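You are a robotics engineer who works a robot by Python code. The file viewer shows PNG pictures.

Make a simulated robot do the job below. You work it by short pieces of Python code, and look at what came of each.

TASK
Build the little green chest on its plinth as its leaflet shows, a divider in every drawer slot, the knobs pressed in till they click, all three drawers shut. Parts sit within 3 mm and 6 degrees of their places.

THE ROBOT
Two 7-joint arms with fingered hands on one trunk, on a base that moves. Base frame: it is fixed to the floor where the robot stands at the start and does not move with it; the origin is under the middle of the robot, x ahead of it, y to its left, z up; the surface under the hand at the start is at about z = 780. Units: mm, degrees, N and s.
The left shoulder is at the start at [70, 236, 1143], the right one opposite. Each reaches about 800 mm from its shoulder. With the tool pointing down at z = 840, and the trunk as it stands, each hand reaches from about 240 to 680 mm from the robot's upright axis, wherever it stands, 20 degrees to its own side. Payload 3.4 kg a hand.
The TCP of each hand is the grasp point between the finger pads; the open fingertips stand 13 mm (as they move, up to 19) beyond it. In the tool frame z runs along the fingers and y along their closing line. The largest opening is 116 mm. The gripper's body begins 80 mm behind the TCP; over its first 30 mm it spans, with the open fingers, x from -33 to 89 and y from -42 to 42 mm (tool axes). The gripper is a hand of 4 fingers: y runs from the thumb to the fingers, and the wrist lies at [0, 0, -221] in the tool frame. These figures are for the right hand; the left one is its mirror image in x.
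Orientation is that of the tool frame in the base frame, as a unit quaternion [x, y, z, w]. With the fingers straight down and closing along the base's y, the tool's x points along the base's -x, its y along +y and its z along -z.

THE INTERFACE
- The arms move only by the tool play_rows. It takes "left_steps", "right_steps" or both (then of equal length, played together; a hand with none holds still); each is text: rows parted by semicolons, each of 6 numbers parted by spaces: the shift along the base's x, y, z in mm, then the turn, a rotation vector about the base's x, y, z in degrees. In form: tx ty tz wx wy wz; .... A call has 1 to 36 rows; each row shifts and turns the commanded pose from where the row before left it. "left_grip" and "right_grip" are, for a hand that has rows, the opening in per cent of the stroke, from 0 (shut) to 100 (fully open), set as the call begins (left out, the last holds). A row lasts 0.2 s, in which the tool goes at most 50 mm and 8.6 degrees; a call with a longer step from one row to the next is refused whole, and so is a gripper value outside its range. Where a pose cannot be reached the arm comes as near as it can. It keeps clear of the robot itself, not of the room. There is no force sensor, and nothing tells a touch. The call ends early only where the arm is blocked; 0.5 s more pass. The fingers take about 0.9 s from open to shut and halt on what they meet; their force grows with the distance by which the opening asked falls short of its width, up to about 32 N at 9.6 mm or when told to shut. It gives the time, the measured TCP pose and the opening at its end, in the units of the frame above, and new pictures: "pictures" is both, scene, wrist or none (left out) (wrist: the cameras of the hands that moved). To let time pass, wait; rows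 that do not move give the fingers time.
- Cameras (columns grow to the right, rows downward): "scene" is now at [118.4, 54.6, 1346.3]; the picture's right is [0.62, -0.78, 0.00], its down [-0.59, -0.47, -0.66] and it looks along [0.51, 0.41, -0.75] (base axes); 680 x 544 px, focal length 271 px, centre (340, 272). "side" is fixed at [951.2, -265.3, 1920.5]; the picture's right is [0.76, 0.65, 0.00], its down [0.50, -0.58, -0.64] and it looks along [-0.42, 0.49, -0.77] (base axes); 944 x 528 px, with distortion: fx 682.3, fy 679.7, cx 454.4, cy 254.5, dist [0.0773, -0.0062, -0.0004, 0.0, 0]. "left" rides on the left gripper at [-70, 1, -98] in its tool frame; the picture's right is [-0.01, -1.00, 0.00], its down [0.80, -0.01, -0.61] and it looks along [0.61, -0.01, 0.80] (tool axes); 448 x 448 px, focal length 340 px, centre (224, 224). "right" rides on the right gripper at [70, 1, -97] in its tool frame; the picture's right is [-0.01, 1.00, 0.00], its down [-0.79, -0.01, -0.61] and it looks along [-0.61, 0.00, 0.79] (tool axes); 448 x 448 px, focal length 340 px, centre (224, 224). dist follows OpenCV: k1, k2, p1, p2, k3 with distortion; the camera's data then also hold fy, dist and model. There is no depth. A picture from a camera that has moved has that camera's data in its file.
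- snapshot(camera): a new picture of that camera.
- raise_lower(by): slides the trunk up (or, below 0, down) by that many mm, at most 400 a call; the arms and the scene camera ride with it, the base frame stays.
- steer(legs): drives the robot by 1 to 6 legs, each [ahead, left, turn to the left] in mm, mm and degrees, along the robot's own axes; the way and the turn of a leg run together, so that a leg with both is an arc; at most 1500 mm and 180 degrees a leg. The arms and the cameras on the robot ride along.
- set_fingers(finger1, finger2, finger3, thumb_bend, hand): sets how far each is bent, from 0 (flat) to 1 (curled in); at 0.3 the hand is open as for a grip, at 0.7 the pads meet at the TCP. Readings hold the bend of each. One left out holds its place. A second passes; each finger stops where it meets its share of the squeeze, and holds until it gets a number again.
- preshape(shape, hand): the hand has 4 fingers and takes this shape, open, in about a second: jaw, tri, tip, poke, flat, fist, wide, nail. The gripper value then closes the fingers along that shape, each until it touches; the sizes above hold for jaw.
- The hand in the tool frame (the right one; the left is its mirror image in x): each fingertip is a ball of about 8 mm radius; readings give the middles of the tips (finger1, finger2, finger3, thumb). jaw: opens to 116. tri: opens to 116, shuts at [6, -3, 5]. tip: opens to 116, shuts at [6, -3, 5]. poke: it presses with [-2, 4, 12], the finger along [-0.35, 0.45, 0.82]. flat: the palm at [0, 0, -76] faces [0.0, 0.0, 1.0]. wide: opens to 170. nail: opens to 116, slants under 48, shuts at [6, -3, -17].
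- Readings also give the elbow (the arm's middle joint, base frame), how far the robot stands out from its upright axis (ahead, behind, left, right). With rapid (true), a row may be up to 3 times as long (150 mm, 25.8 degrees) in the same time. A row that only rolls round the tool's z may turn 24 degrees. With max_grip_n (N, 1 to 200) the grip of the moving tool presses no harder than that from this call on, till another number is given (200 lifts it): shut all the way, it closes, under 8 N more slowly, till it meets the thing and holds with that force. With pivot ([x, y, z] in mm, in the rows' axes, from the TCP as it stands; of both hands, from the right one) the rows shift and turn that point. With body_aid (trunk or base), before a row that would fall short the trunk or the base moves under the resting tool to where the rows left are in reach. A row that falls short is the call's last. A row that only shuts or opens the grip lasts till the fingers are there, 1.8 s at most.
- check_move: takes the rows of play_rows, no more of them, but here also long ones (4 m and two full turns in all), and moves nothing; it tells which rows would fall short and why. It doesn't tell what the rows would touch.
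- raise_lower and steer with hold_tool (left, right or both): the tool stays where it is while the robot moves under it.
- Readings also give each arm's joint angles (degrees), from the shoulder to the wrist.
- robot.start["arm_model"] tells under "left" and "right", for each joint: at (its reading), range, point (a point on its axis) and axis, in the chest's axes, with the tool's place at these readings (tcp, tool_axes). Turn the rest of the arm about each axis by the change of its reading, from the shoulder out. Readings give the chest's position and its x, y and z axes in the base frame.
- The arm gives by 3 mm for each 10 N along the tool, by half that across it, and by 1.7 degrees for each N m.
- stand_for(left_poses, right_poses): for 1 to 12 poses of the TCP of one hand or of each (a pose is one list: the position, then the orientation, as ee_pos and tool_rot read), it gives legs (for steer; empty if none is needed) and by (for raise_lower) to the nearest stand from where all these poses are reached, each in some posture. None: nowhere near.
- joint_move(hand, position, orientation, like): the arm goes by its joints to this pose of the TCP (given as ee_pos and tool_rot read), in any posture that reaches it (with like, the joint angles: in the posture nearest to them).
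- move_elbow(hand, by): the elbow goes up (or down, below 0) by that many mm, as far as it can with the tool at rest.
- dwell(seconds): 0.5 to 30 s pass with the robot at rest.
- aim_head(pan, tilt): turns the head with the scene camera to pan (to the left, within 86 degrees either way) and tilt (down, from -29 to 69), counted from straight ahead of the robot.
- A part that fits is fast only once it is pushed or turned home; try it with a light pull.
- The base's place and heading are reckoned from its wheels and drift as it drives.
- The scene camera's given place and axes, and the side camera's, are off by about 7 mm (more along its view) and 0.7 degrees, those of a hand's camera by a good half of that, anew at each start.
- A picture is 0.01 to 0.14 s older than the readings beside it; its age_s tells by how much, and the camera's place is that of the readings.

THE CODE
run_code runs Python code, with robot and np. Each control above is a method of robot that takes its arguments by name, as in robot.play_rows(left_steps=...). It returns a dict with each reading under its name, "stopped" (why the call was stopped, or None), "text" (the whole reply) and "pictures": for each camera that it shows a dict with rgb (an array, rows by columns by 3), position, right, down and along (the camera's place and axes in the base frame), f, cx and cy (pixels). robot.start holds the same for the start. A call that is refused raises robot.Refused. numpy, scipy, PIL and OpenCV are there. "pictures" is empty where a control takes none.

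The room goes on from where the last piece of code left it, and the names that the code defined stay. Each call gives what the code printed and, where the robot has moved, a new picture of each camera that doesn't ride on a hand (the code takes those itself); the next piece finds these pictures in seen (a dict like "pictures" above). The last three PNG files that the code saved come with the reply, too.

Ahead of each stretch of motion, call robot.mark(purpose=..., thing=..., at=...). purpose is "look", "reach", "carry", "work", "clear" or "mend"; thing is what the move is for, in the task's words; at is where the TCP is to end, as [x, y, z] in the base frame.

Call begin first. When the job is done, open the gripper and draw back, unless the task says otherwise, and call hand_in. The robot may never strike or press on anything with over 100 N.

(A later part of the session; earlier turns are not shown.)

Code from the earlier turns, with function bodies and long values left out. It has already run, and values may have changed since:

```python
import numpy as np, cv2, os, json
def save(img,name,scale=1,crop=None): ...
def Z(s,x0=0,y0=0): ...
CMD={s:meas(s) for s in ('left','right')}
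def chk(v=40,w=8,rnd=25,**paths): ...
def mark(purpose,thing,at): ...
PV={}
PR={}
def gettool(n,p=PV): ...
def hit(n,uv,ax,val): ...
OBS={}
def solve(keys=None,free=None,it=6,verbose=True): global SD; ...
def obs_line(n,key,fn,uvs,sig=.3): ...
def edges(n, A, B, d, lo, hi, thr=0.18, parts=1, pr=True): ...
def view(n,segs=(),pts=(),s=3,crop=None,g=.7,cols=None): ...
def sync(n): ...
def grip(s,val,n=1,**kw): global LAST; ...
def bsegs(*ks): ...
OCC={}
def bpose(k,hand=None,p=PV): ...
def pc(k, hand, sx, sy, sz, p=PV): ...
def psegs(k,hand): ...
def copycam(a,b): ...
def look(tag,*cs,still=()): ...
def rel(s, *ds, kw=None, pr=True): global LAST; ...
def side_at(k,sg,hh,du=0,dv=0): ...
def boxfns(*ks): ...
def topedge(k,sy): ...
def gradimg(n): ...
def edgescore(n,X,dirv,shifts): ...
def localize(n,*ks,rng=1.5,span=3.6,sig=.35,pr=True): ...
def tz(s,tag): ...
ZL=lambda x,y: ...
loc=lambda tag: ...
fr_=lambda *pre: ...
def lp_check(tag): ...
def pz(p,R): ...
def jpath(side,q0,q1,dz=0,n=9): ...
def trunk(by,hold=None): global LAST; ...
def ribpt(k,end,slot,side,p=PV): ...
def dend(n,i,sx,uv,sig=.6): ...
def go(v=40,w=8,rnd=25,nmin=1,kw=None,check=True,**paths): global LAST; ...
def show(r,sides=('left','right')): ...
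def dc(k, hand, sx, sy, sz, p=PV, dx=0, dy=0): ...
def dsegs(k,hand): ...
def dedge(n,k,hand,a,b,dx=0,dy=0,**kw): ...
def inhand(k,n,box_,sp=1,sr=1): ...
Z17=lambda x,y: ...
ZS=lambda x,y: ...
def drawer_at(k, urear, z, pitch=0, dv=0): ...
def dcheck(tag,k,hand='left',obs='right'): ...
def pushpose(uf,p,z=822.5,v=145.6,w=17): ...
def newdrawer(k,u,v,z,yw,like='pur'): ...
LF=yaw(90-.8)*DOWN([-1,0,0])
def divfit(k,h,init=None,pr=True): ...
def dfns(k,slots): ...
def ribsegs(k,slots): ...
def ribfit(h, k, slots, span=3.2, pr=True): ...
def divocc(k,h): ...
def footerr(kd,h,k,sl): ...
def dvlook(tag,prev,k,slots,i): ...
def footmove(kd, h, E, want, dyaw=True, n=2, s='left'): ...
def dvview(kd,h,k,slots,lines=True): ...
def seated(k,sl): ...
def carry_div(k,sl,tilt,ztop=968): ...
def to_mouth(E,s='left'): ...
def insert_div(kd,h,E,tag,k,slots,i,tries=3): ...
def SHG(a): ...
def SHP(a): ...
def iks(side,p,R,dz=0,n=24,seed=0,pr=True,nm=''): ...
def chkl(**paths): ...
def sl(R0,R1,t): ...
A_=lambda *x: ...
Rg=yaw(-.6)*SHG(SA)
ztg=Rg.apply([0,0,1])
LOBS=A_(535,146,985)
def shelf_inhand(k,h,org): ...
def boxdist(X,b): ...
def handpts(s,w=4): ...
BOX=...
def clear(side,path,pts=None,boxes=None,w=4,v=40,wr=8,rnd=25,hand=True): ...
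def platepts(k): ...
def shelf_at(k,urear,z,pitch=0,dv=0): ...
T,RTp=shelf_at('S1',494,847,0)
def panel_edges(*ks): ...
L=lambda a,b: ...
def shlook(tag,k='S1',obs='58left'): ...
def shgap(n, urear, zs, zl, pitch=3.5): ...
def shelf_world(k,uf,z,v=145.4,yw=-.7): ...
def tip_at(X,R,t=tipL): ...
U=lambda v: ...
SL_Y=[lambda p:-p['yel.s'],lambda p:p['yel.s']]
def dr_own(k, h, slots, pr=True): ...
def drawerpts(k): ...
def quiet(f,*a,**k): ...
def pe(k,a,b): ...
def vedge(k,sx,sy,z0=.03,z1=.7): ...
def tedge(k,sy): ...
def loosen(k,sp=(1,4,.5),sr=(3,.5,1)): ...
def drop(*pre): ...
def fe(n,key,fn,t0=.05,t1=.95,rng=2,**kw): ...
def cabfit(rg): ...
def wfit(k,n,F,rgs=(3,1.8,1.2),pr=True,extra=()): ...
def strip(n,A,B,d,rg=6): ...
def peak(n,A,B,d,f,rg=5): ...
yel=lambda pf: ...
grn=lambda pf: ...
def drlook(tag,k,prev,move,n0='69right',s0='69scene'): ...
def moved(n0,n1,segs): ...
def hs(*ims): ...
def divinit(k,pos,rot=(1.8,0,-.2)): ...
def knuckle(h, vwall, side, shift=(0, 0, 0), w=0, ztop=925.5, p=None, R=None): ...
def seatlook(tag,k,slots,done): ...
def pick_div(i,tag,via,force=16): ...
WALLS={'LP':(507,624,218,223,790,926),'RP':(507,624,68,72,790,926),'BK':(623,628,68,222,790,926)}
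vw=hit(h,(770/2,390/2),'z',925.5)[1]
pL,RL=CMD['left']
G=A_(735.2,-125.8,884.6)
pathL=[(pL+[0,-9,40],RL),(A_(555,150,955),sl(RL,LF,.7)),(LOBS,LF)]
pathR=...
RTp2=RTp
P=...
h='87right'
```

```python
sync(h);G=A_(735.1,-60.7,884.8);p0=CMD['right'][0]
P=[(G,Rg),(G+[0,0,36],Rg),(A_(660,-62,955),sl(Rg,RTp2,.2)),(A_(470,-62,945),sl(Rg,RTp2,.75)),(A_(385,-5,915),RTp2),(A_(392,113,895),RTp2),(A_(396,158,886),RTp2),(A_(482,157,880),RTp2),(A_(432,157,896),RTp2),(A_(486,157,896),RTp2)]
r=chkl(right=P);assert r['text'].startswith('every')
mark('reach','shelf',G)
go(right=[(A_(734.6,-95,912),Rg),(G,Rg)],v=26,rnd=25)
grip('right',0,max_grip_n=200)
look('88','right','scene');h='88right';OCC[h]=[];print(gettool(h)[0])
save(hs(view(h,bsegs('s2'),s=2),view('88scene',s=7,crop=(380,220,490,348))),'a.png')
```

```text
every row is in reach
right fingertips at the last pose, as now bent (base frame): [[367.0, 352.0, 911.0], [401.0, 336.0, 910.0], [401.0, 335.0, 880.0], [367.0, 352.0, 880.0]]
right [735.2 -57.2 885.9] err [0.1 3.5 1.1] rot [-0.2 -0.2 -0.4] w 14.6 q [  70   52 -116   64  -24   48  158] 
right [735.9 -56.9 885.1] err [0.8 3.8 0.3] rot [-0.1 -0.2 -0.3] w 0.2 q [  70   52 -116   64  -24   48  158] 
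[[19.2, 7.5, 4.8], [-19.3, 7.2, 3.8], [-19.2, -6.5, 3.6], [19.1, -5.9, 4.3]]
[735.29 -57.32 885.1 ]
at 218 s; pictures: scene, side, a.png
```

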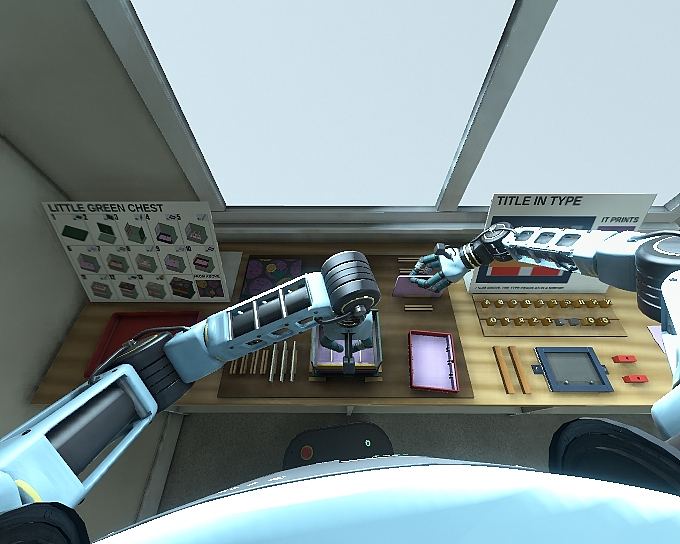

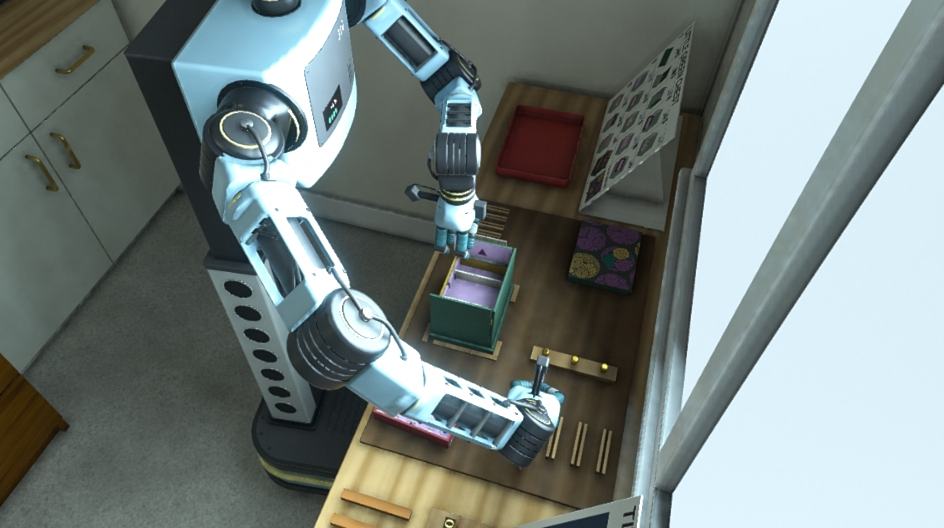

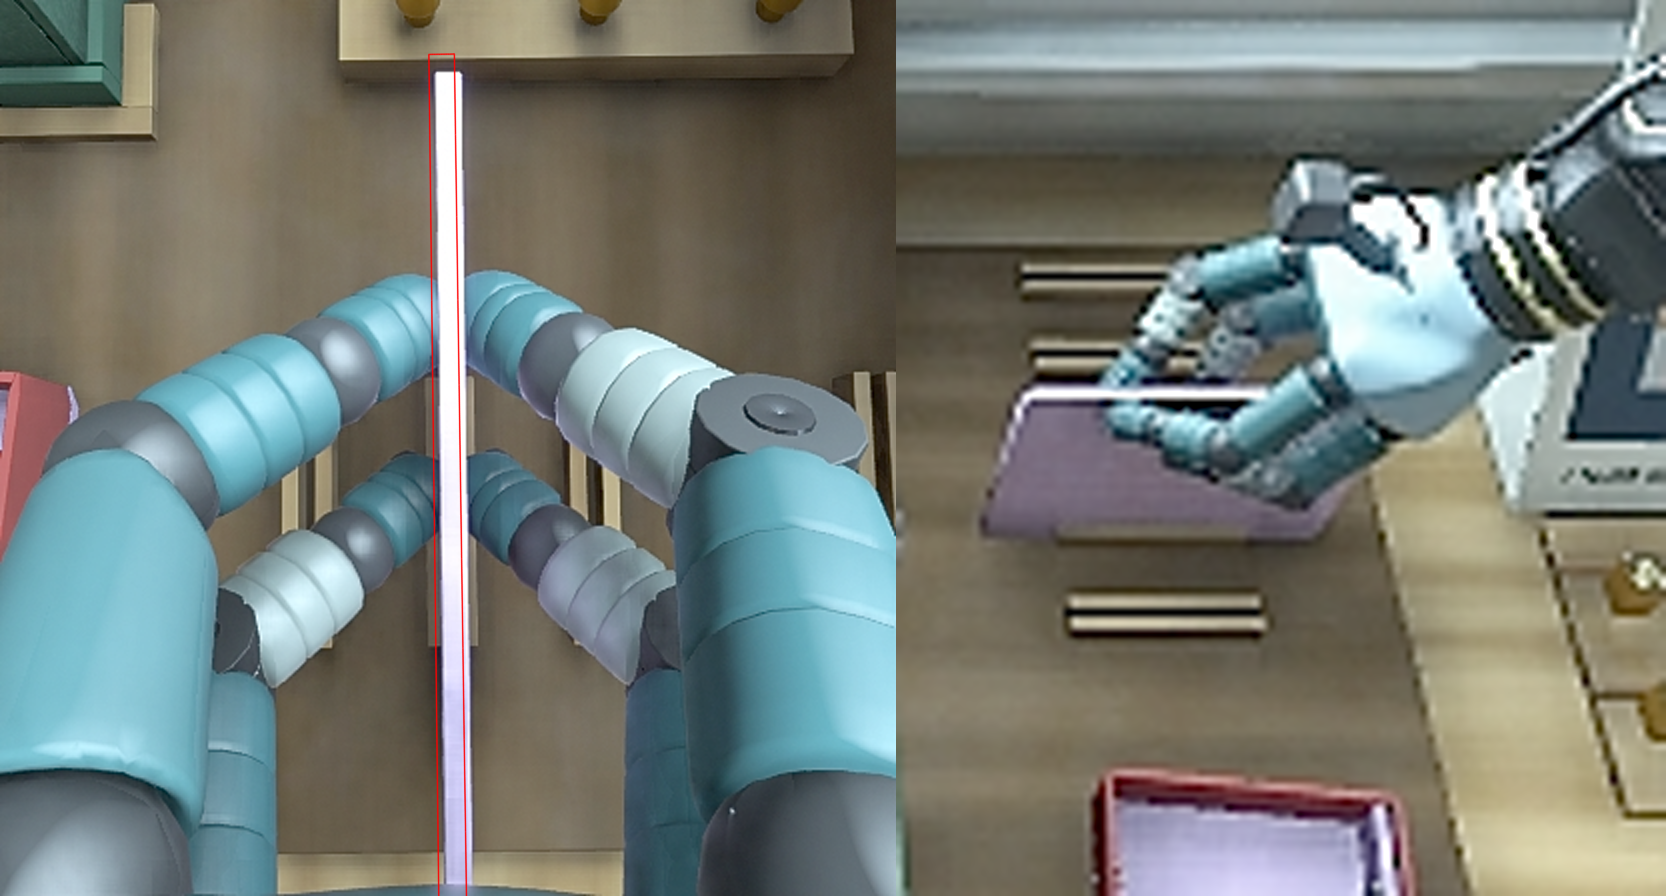

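```python
e=hit(h,(448/2-.25,71.5/2-.25),'z',900.8);print(e)
shelf_inhand('S2',h,[736.2,e[1]+3.1-72.5,900.8]);sync(h);p0,R0=CMD['right']
LZ=838.6+38.8
T,RTp=shelf_at('S2',494,LZ+7,0,-1);print(T)
path=[(p0+[0,0,36],R0),(A_(660,-60,955),sl(R0,RTp,.2)),(A_(470,-60,945),sl(R0,RTp,.75)),(A_(383,-5,915),RTp),(T+[-6,-45,10],RTp),(T,RTp)]
BOX.pop('s2',None);BOX.pop('yel',None);BOX['divs']=(492,594,276,338,780,812)
clear('right',path,platepts('S2'));chk(right=path)
```

```text
[737.    -2.31 900.8 ]
[396.89 160.61 885.34]
19 rows {'cab': [(8, 19.0), (82, 19.0)], 'mat': [(0, 0.0), (74, 0.0)]}
19 rows: every row is in reach
right fingertips at the last pose, as now bent (base frame): [[285.0, 317.0, 891.0], [319.0, 300.0, 891.0], [319.0, 300.0, 878.0], [285.0, 316.0, 878.0]]
at 218 s; pictures: scene, side
```

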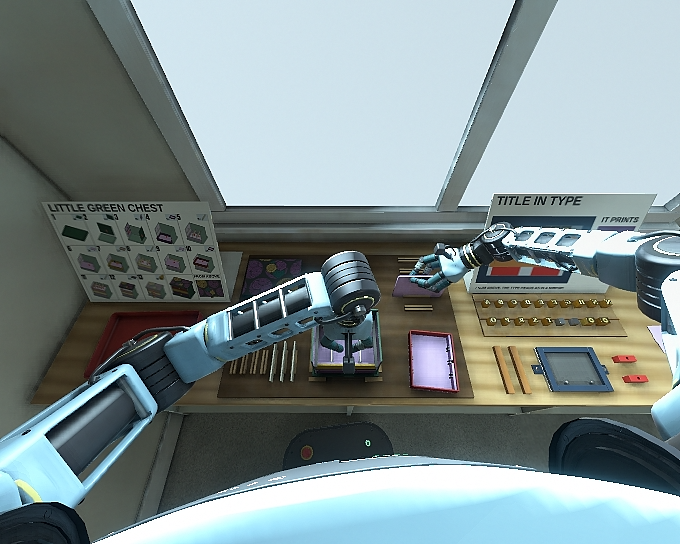

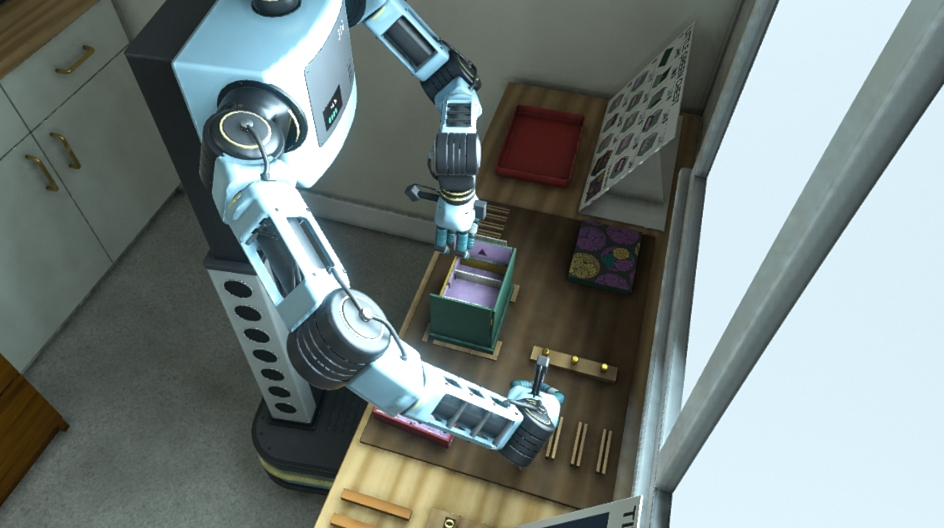

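```python
mark('carry','shelf',T)
go(right=[(p0+[0,0,18],R0)],v=9)
go(right=path,v=36,w=6.5)
look('89','right','left','scene',still={'left':'87left'});h,n='89right','89left';OCC[h]=[];OCC[n]=[]
save(hs(view(n,psegs('S2',h),s=2),view(h,psegs('S2',h)+psegs('W1',None),s=2)),'a.png')
save(hs(view(h,s=6,crop=(185,0,265,150),g=.6),view(h,s=6,crop=(190,150,270,300),g=.55),view(h,s=6,crop=(190,298,270,448),g=.55)),'b.png')
```

```text
right [734.5 -57.4 905.4] err [-0.8 -0.1  2.3] rot [-0.1  0.1  0.1] w 0.2 q [  74   54 -117   68  -26   47  161] 
right [394.  158.8 881.1] err [-2.9 -1.8 -4.2] rot [-0.1  0.1  0. ] w 0.7 q [   7   30 -113   84   78   82  -53]
at 224 s; pictures: scene, side, a.png, b.png
```

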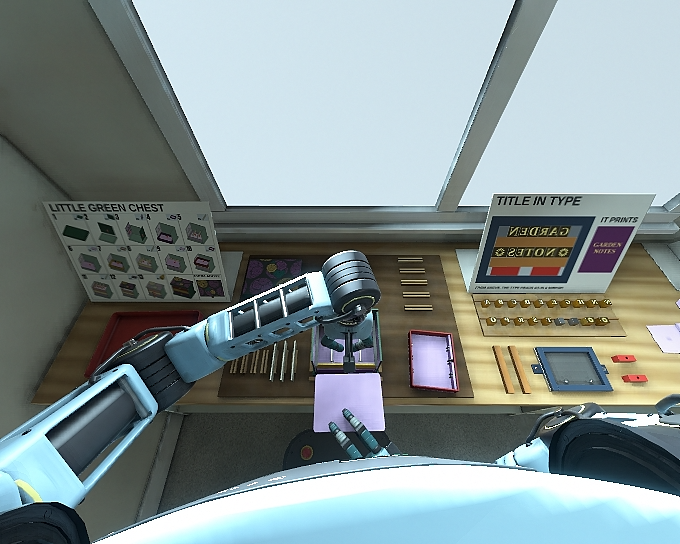

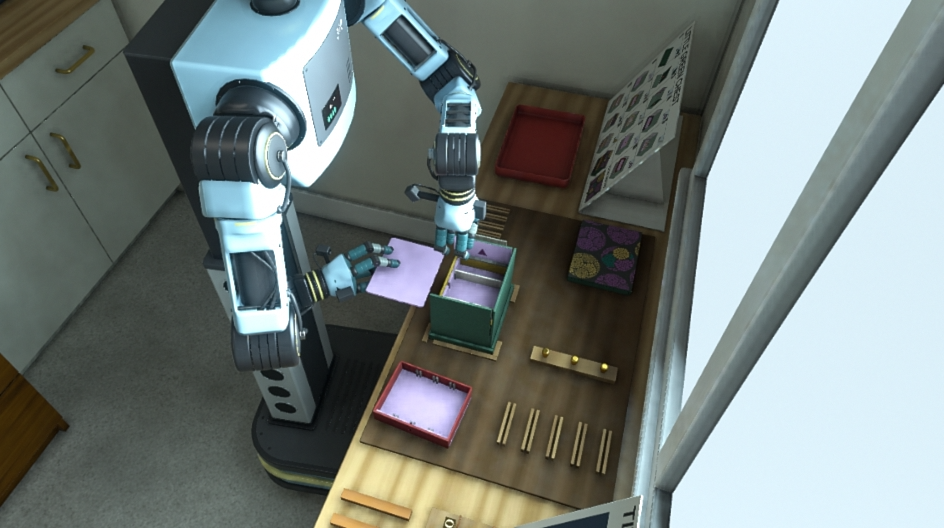

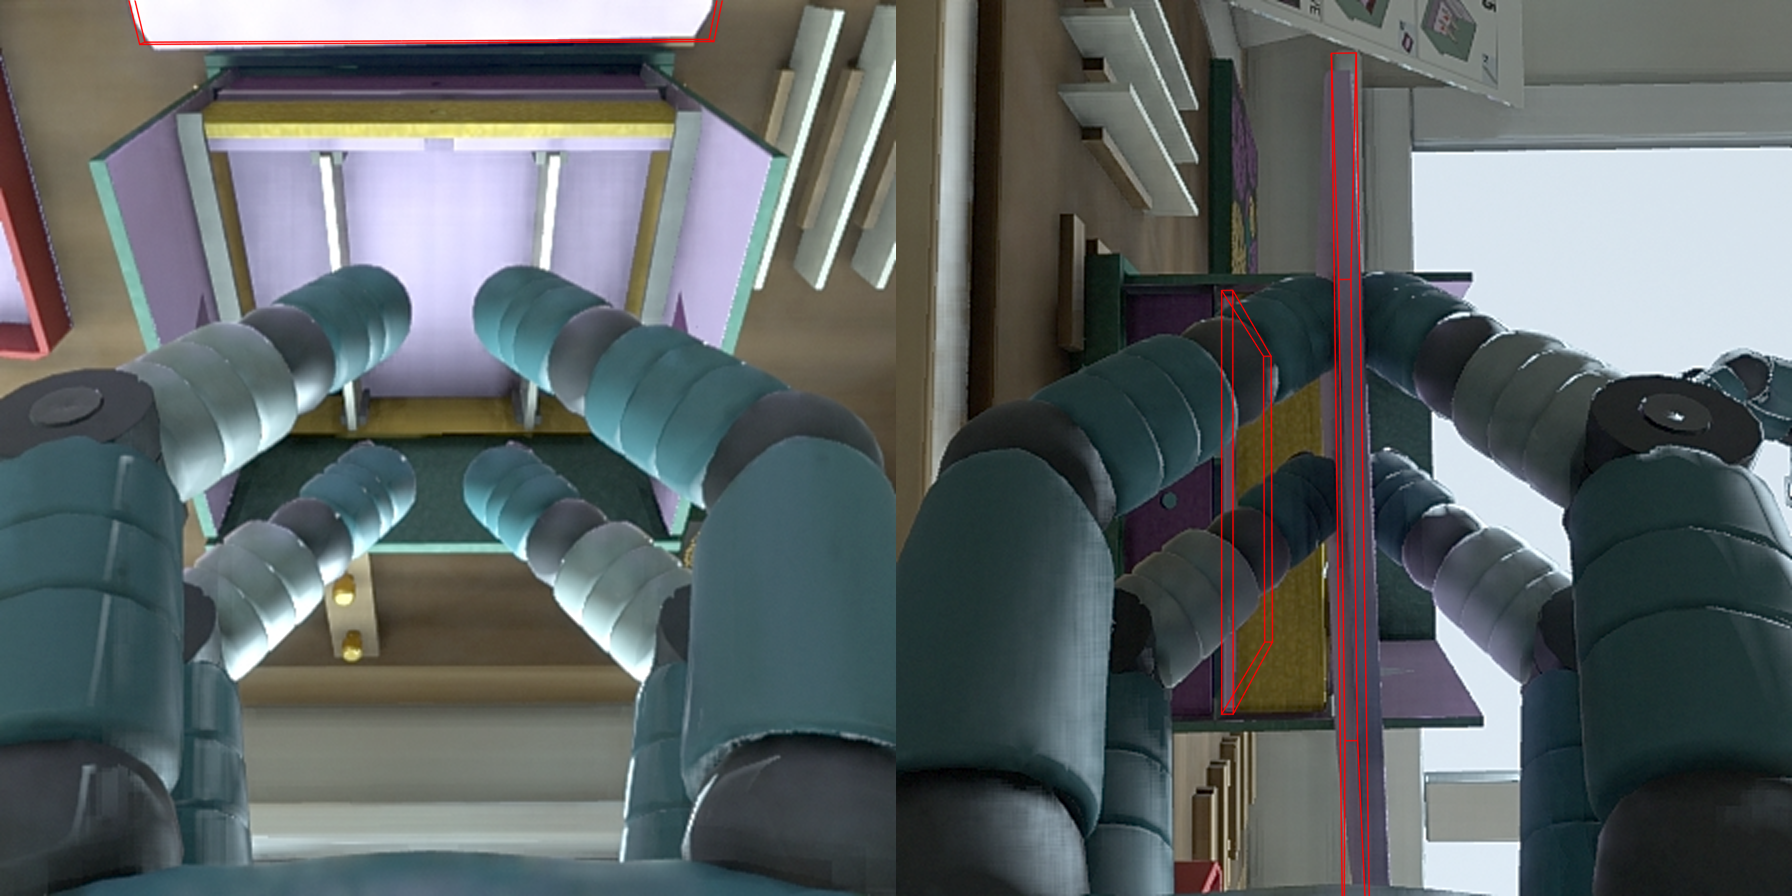

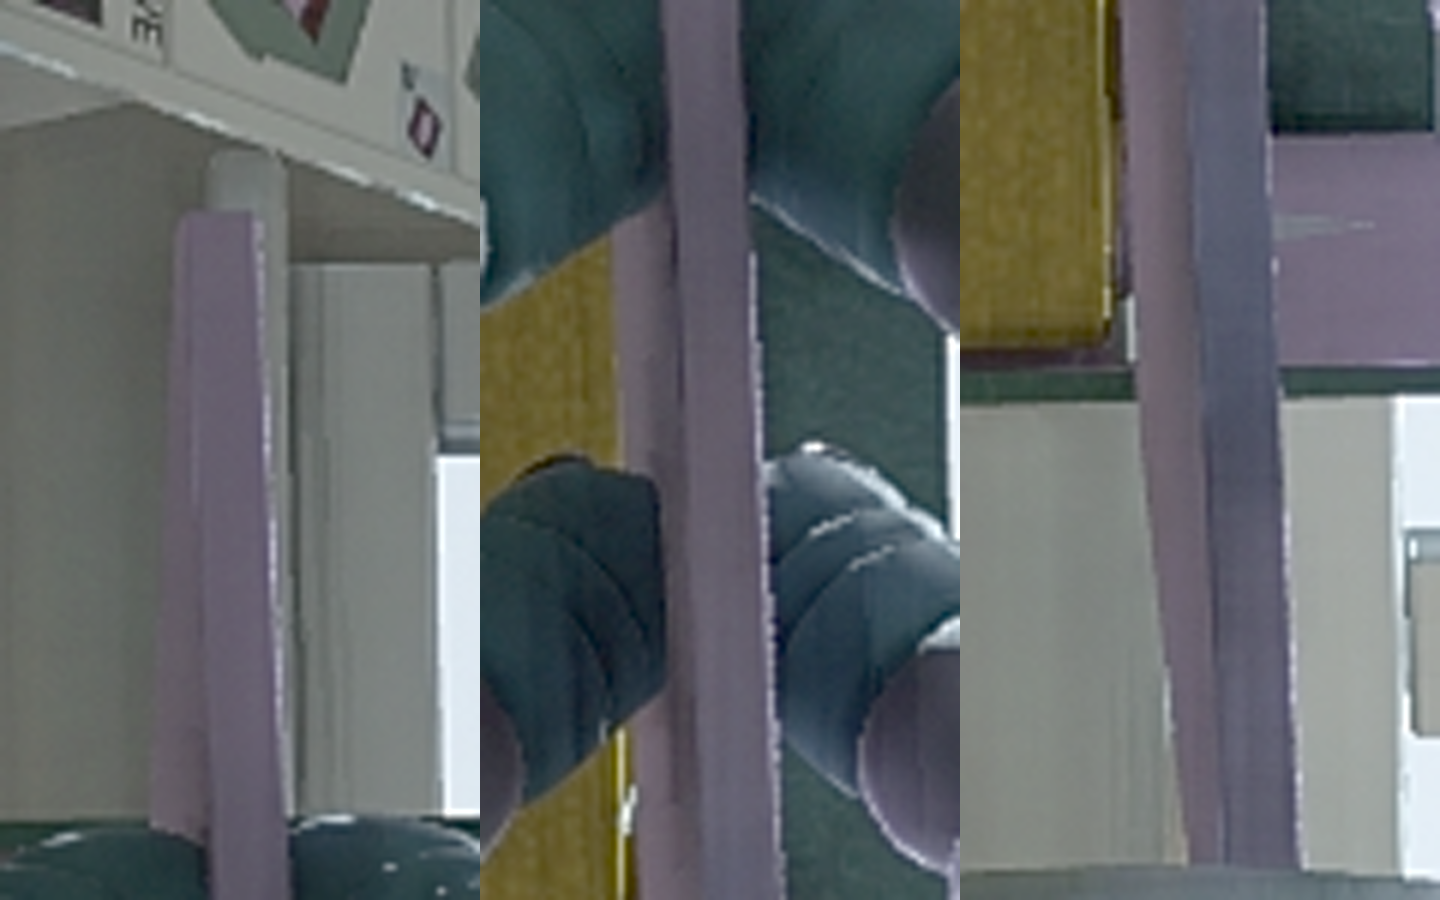

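```python
k='S2';PR[k+'.p1']=(PV[k+'.p1'],4)
for i in range(3): PR[f'{k}.r{i}']=(0,6 if i!=1 else 1)
z1,z2,z3=Z(6,185,0),Z(6,190,150),Z(6,190,298)
L=lambda a,b:(lambda p:(pc('S2','89right',*a,p=p),pc('S2','89right',*b,p=p)))
obs_line(h,'S2(ft',L((-1,1,0),(1,1,0)),[z1(263,240),z2(760-480,300),z3(1303-960,840)],.7)
obs_line(h,'S2(fb',L((-1,-1,0),(1,-1,0)),[z1(190,240),z2(682-480,300),z3(1224-960,840)],.7)
obs_line(h,'S2(rb',L((-1,-1,1),(1,-1,1)),[z2(612-480,260),z2(638-480,850),z3(1138-960,380)],.7)
solve([q for q in OBS if q[0]==h and q[1].startswith('S2(')],fr_('S2.'))
print(bpose(k)[0],[round(PV[f'S2.r{i}'],2) for i in range(3)])
for c in ((-1,-1,0),(1,-1,0),(-1,-1,1),(1,-1,1)): print(c,pc(k,h,*c))
edges(h,[511,84,872.5],[511.3,110,872.5],[0,0,1],-4,8,thr=.2)
edges(h,[508.5,73,876],[508.5,77,876],[0,0,1],-5,8,thr=.2)
# left camera against the plinth, then the ledge ends and the shelf's rear corners
n0='87left';jigE={'jigR':lambda p:(A_(491.7,58,797),A_(492.1,95,797))}
localize(n0,'flo:f','out:f',pr=True);copycam(n0,n)
save(hs(view(n,s=8,crop=(50,0,160,100),g=.8),view(n,s=8,crop=(295,0,405,100),g=.8)),'b.png')
for m in ('58left',n): print(m,[hit(m,pt,'z',797) for pt in {'58left':((80+116/8,49/8),(280+(1386-800)/8,70/8)),n:((182/2,17/2),(697/2,15/2))}[m]])
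```

```text
rms 0.31 n 3 bad: []
[ -0.28   2.89 -21.24] [np.float64(3.69), np.float64(0.09), np.float64(0.99)]
(-1, -1, 0) [377.17  71.9  884.36]
(1, -1, 0) [378.56 216.81 879.6 ]
(-1, -1, 1) [489.94  70.59 877.29]
(1, -1, 1) [491.33 215.5  872.53]
89right [511.2  97.  872.5] -0.80(-2.3) 0.10(+5.7) 1.14(-6.8) 2.76(+4.6)
89right [508.5  75.  876. ] -0.36(+16.4) 0.64(-11.1)
87left ['flo:f', 'out:f'] rms 2.44 shift [ 0.37 -0.   -0.05] [536.85 146.06 985.66]
58left [array([493.01,  55.27, 797.  ]), array([495.74, 238.85, 797.  ])]
89left [array([492.81,  54.34, 797.  ]), array([495.16, 237.54, 797.  ])]
at 224 s; pictures: b.png
```

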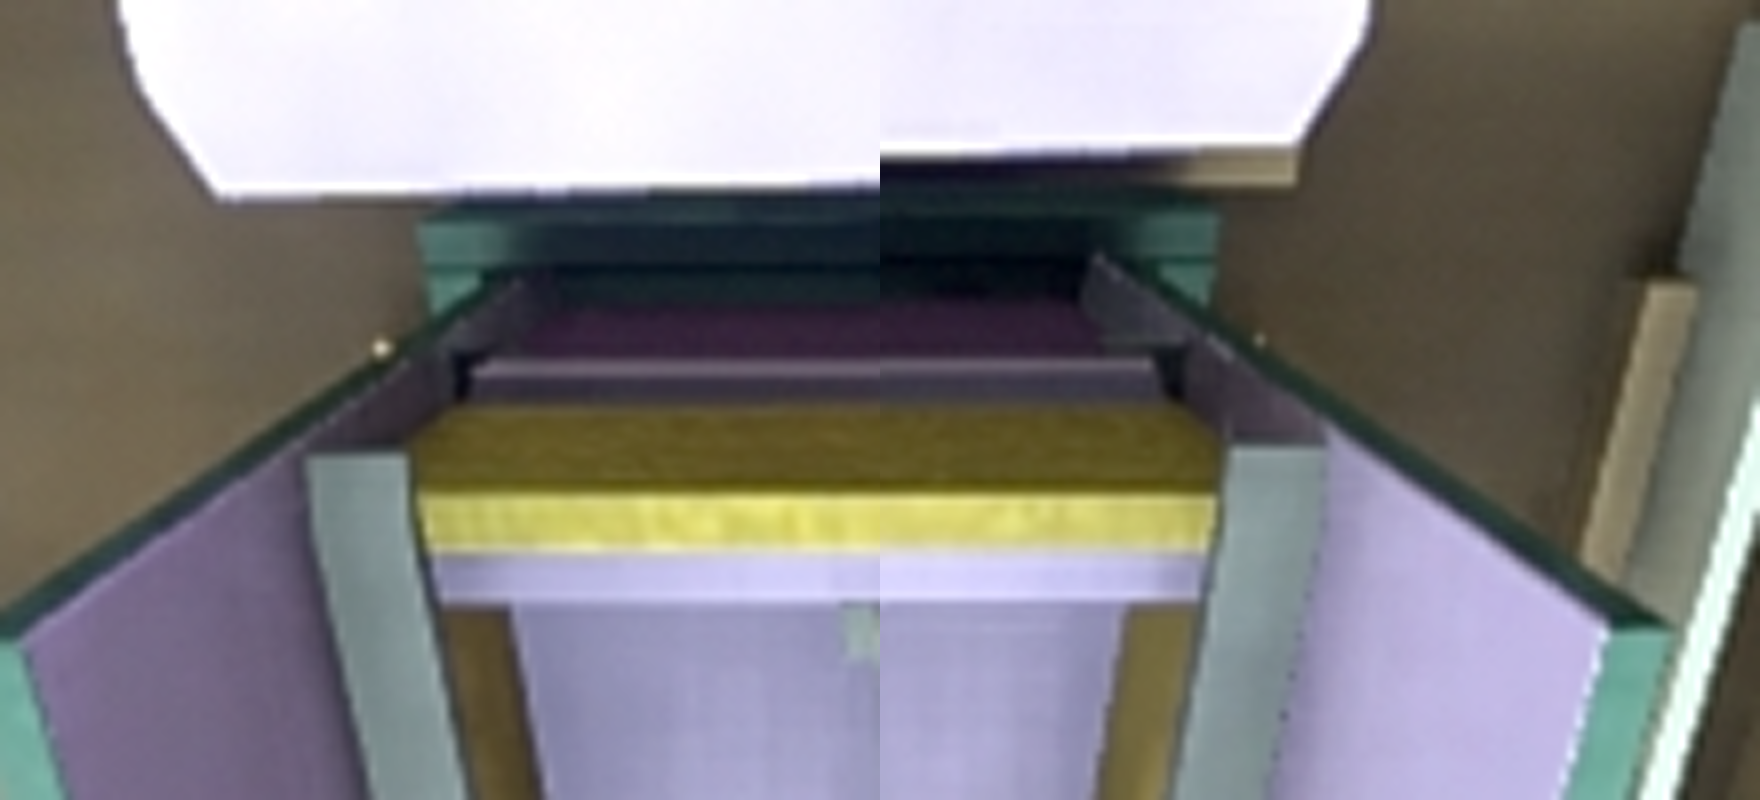

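```python
za,zb=Z(8,50,0),Z(8,295,0)
Q=[hit(n,pt,'z',z) for pt,z in ((za(306,455),875.8),(zb(1324-880,445),875.8),(za(137,80),880.8),(zb(1368-880,38),876.2),(za(218,198),880.4),(zb(1300-880,145),875.8))]
for q in Q: print(q)
oc=(Q[0][1]+Q[1][1])/2+.2;sc_=(Q[2][1]+Q[3][1])/2;rc=(pc('S2',h,-1,1,1)[1]+pc('S2',h,1,1,1)[1])/2
dv=rc+(oc-sc_)-(PV['flo.v']+.3+(564.8-493)*.0127);print('opening',oc,'shelf',sc_,'model',rc,'dv',dv,'yaw',-np.degrees((Q[5][0]-Q[4][0])/139),-np.degrees((Q[1][0]-Q[0][0])/147))
sync(h);T,RT1=shelf_at('S2',502,881,1.5,dv-.3);T2,_=shelf_at('S2',513,880.5,1.5,dv-.3);print(CMD['right'][0],T,T2)
mark('carry','shelf',T2)
go(right=[(T,RT1),(T2,RT1)],v=7,w=1.3,rnd=4)
h,n=shlook('90','S2','87left');shgap(n,513,883.6,877.6,1.5)
save(hs(view(n,psegs('S2',h),s=2),view(h,psegs('S2',h),s=2)),'a.png')
save(hs(view(n,s=8,crop=(50,0,160,100),g=.8),view(n,s=8,crop=(295,0,405,100),g=.8)),'b.png')
```

```text
[508.23  72.69 875.8 ]
[510.   218.38 875.8 ]
[485.54  69.5  880.8 ]
[486.06 216.02 876.2 ]
[492.1   72.63 880.4 ]
[491.96 213.01 875.8 ]
opening 145.73608628210462 shelf 142.75911540704936 model 143.17197432562625 dv 0.15426992012186247 yaw 0.06024262395901946 -0.6880391372869096
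[393.82 158.61 881.13] [405.06 161.4  884.2 ] [416.06 161.26 883.7 ]
right [418.  161.7 884.7] err [1.9 0.4 1. ] rot [-0.   0.1  0.2] w 0.8 q [   9   29 -112   83   76   81  -51] 
(-1, -1, 0) [401.05  75.69 884.53]
(1, -1, 0) [402.38 220.68 884.46]
(-1, -1, 1) [514.    74.65 881.39]
(1, -1, 1) [515.33 219.64 881.32]
90left [497.5  72.6 884. ] 0.05(+15.6)
90left [497.5 217.8 884. ] 2.47(-18.0)
90left [513.2 115.  883.6] 2.26(-3.9) 3.34(-5.5)
at 226 s; pictures: scene, side, a.png, b.png
```

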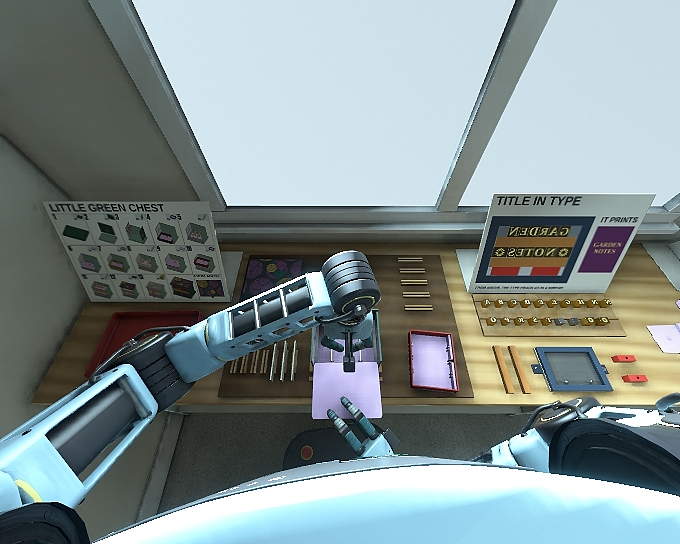

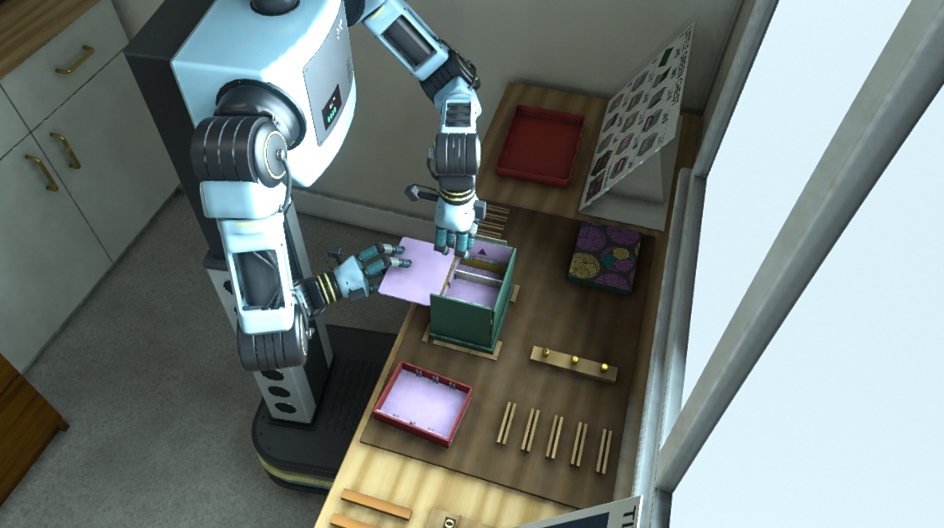

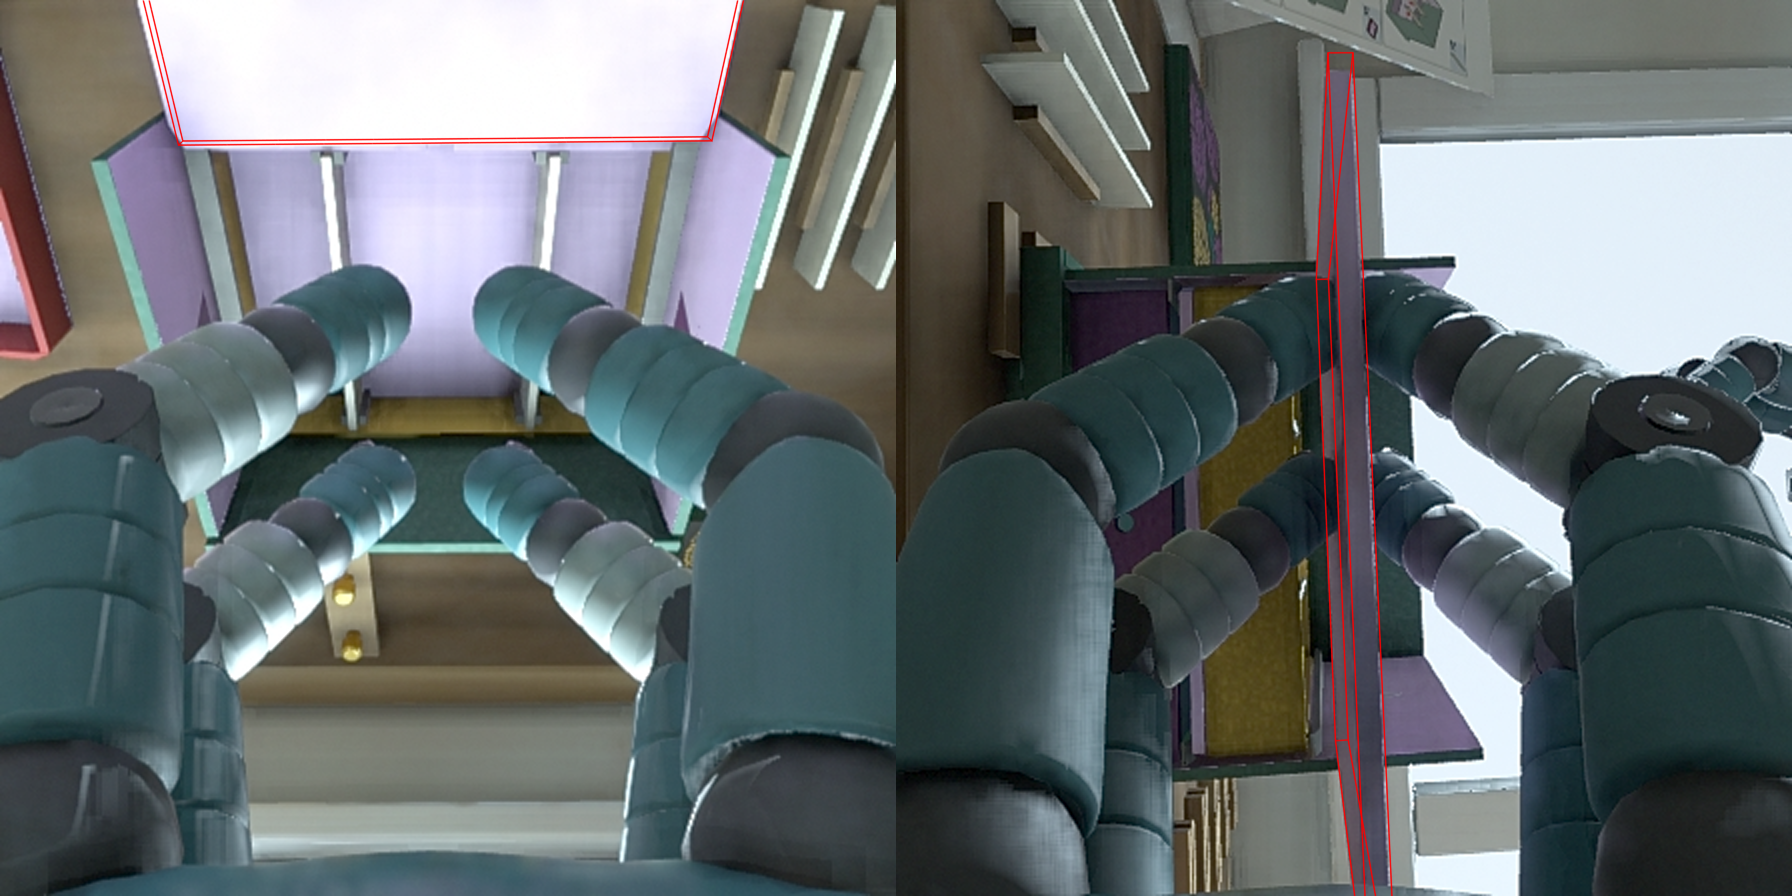

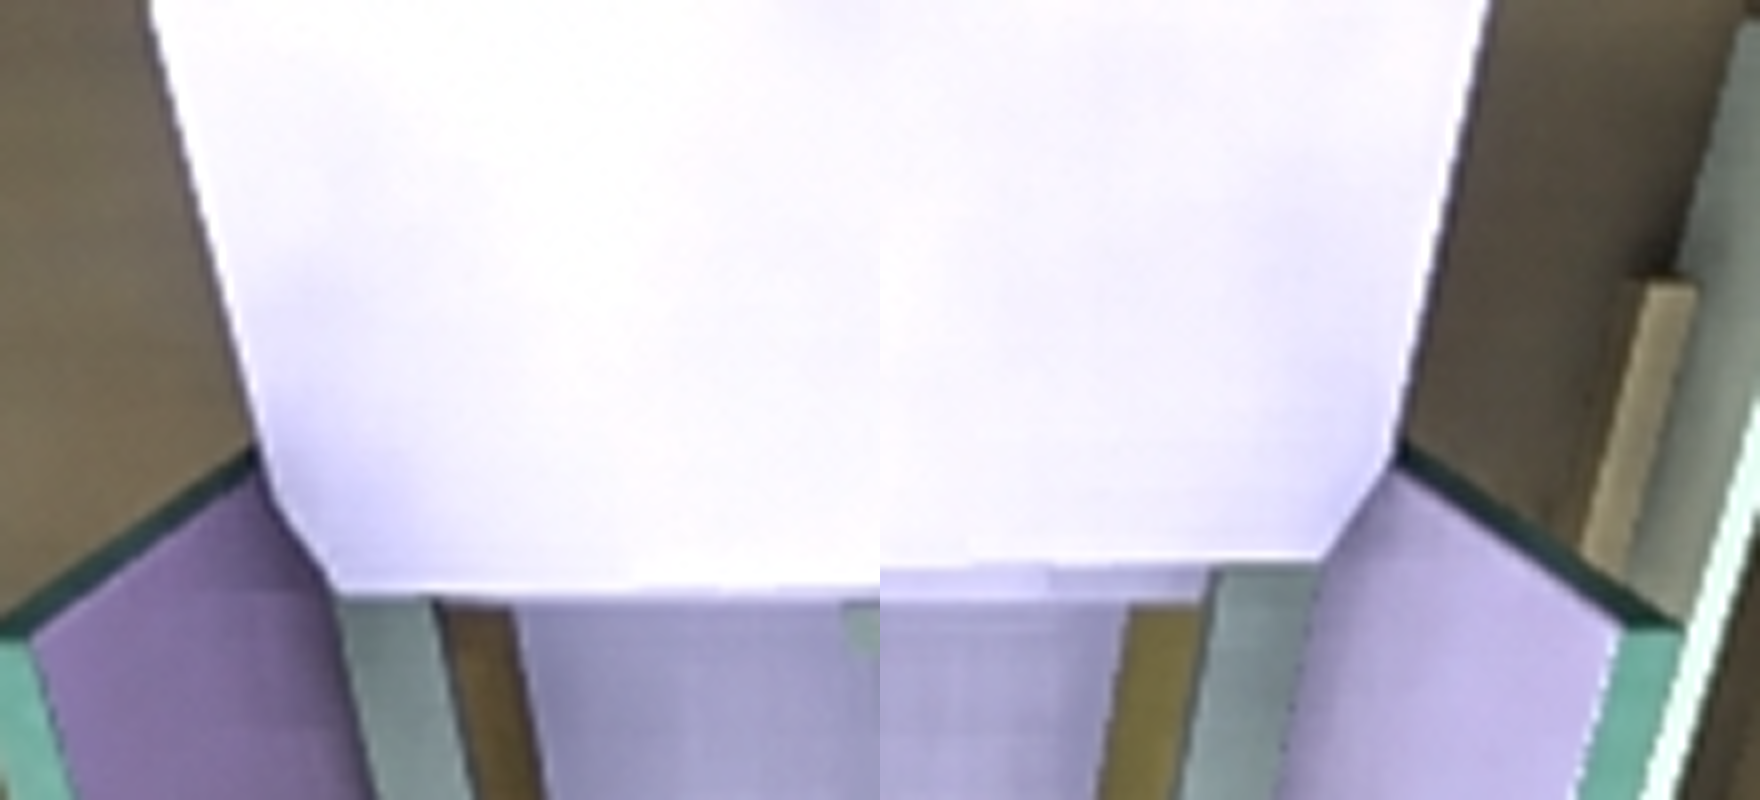

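```python
mark('work','shelf',CMD['right'][0]+[63,-.3,-3])
rel('right',(4,.1,-.4,0,0,-.4),(9,0,-.6,0,0,-.4),(10,-.1,-.4,0,0,-.1),(7,-.1,0))
h,n=shlook('91','S2','87left');shgap(n,545,883.8,877.6,1.5)
save(hs(view(n,psegs('S2',h),s=2),view(h,psegs('S2',h),s=2)),'a.png')
save(hs(view(n,s=8,crop=(40,20,150,130),g=.8),view(n,s=8,crop=(295,20,405,130),g=.8)),'b.png')
```

```text
right [448.6 163.5 883.7] err [2.6 2.3 1.4] rot [-0.   0.2  0.2] w 0.8 q [  12   30 -111   83   79   79  -49] 
(-1, -1, 0) [430.36  76.39 884.42]
(1, -1, 0) [433.65 221.35 884.73]
(-1, -1, 1) [543.28  73.83 881.17]
(1, -1, 1) [546.57 218.8  881.48]
91left [513.5  72.4 884.6] -0.49(+14.0)
91left [513.5 217.6 884.6] 1.19(-11.6)
91left [545.2 115.  883.8] -0.32(-7.3)
at 227 s; pictures: scene, side, a.png, b.png
```

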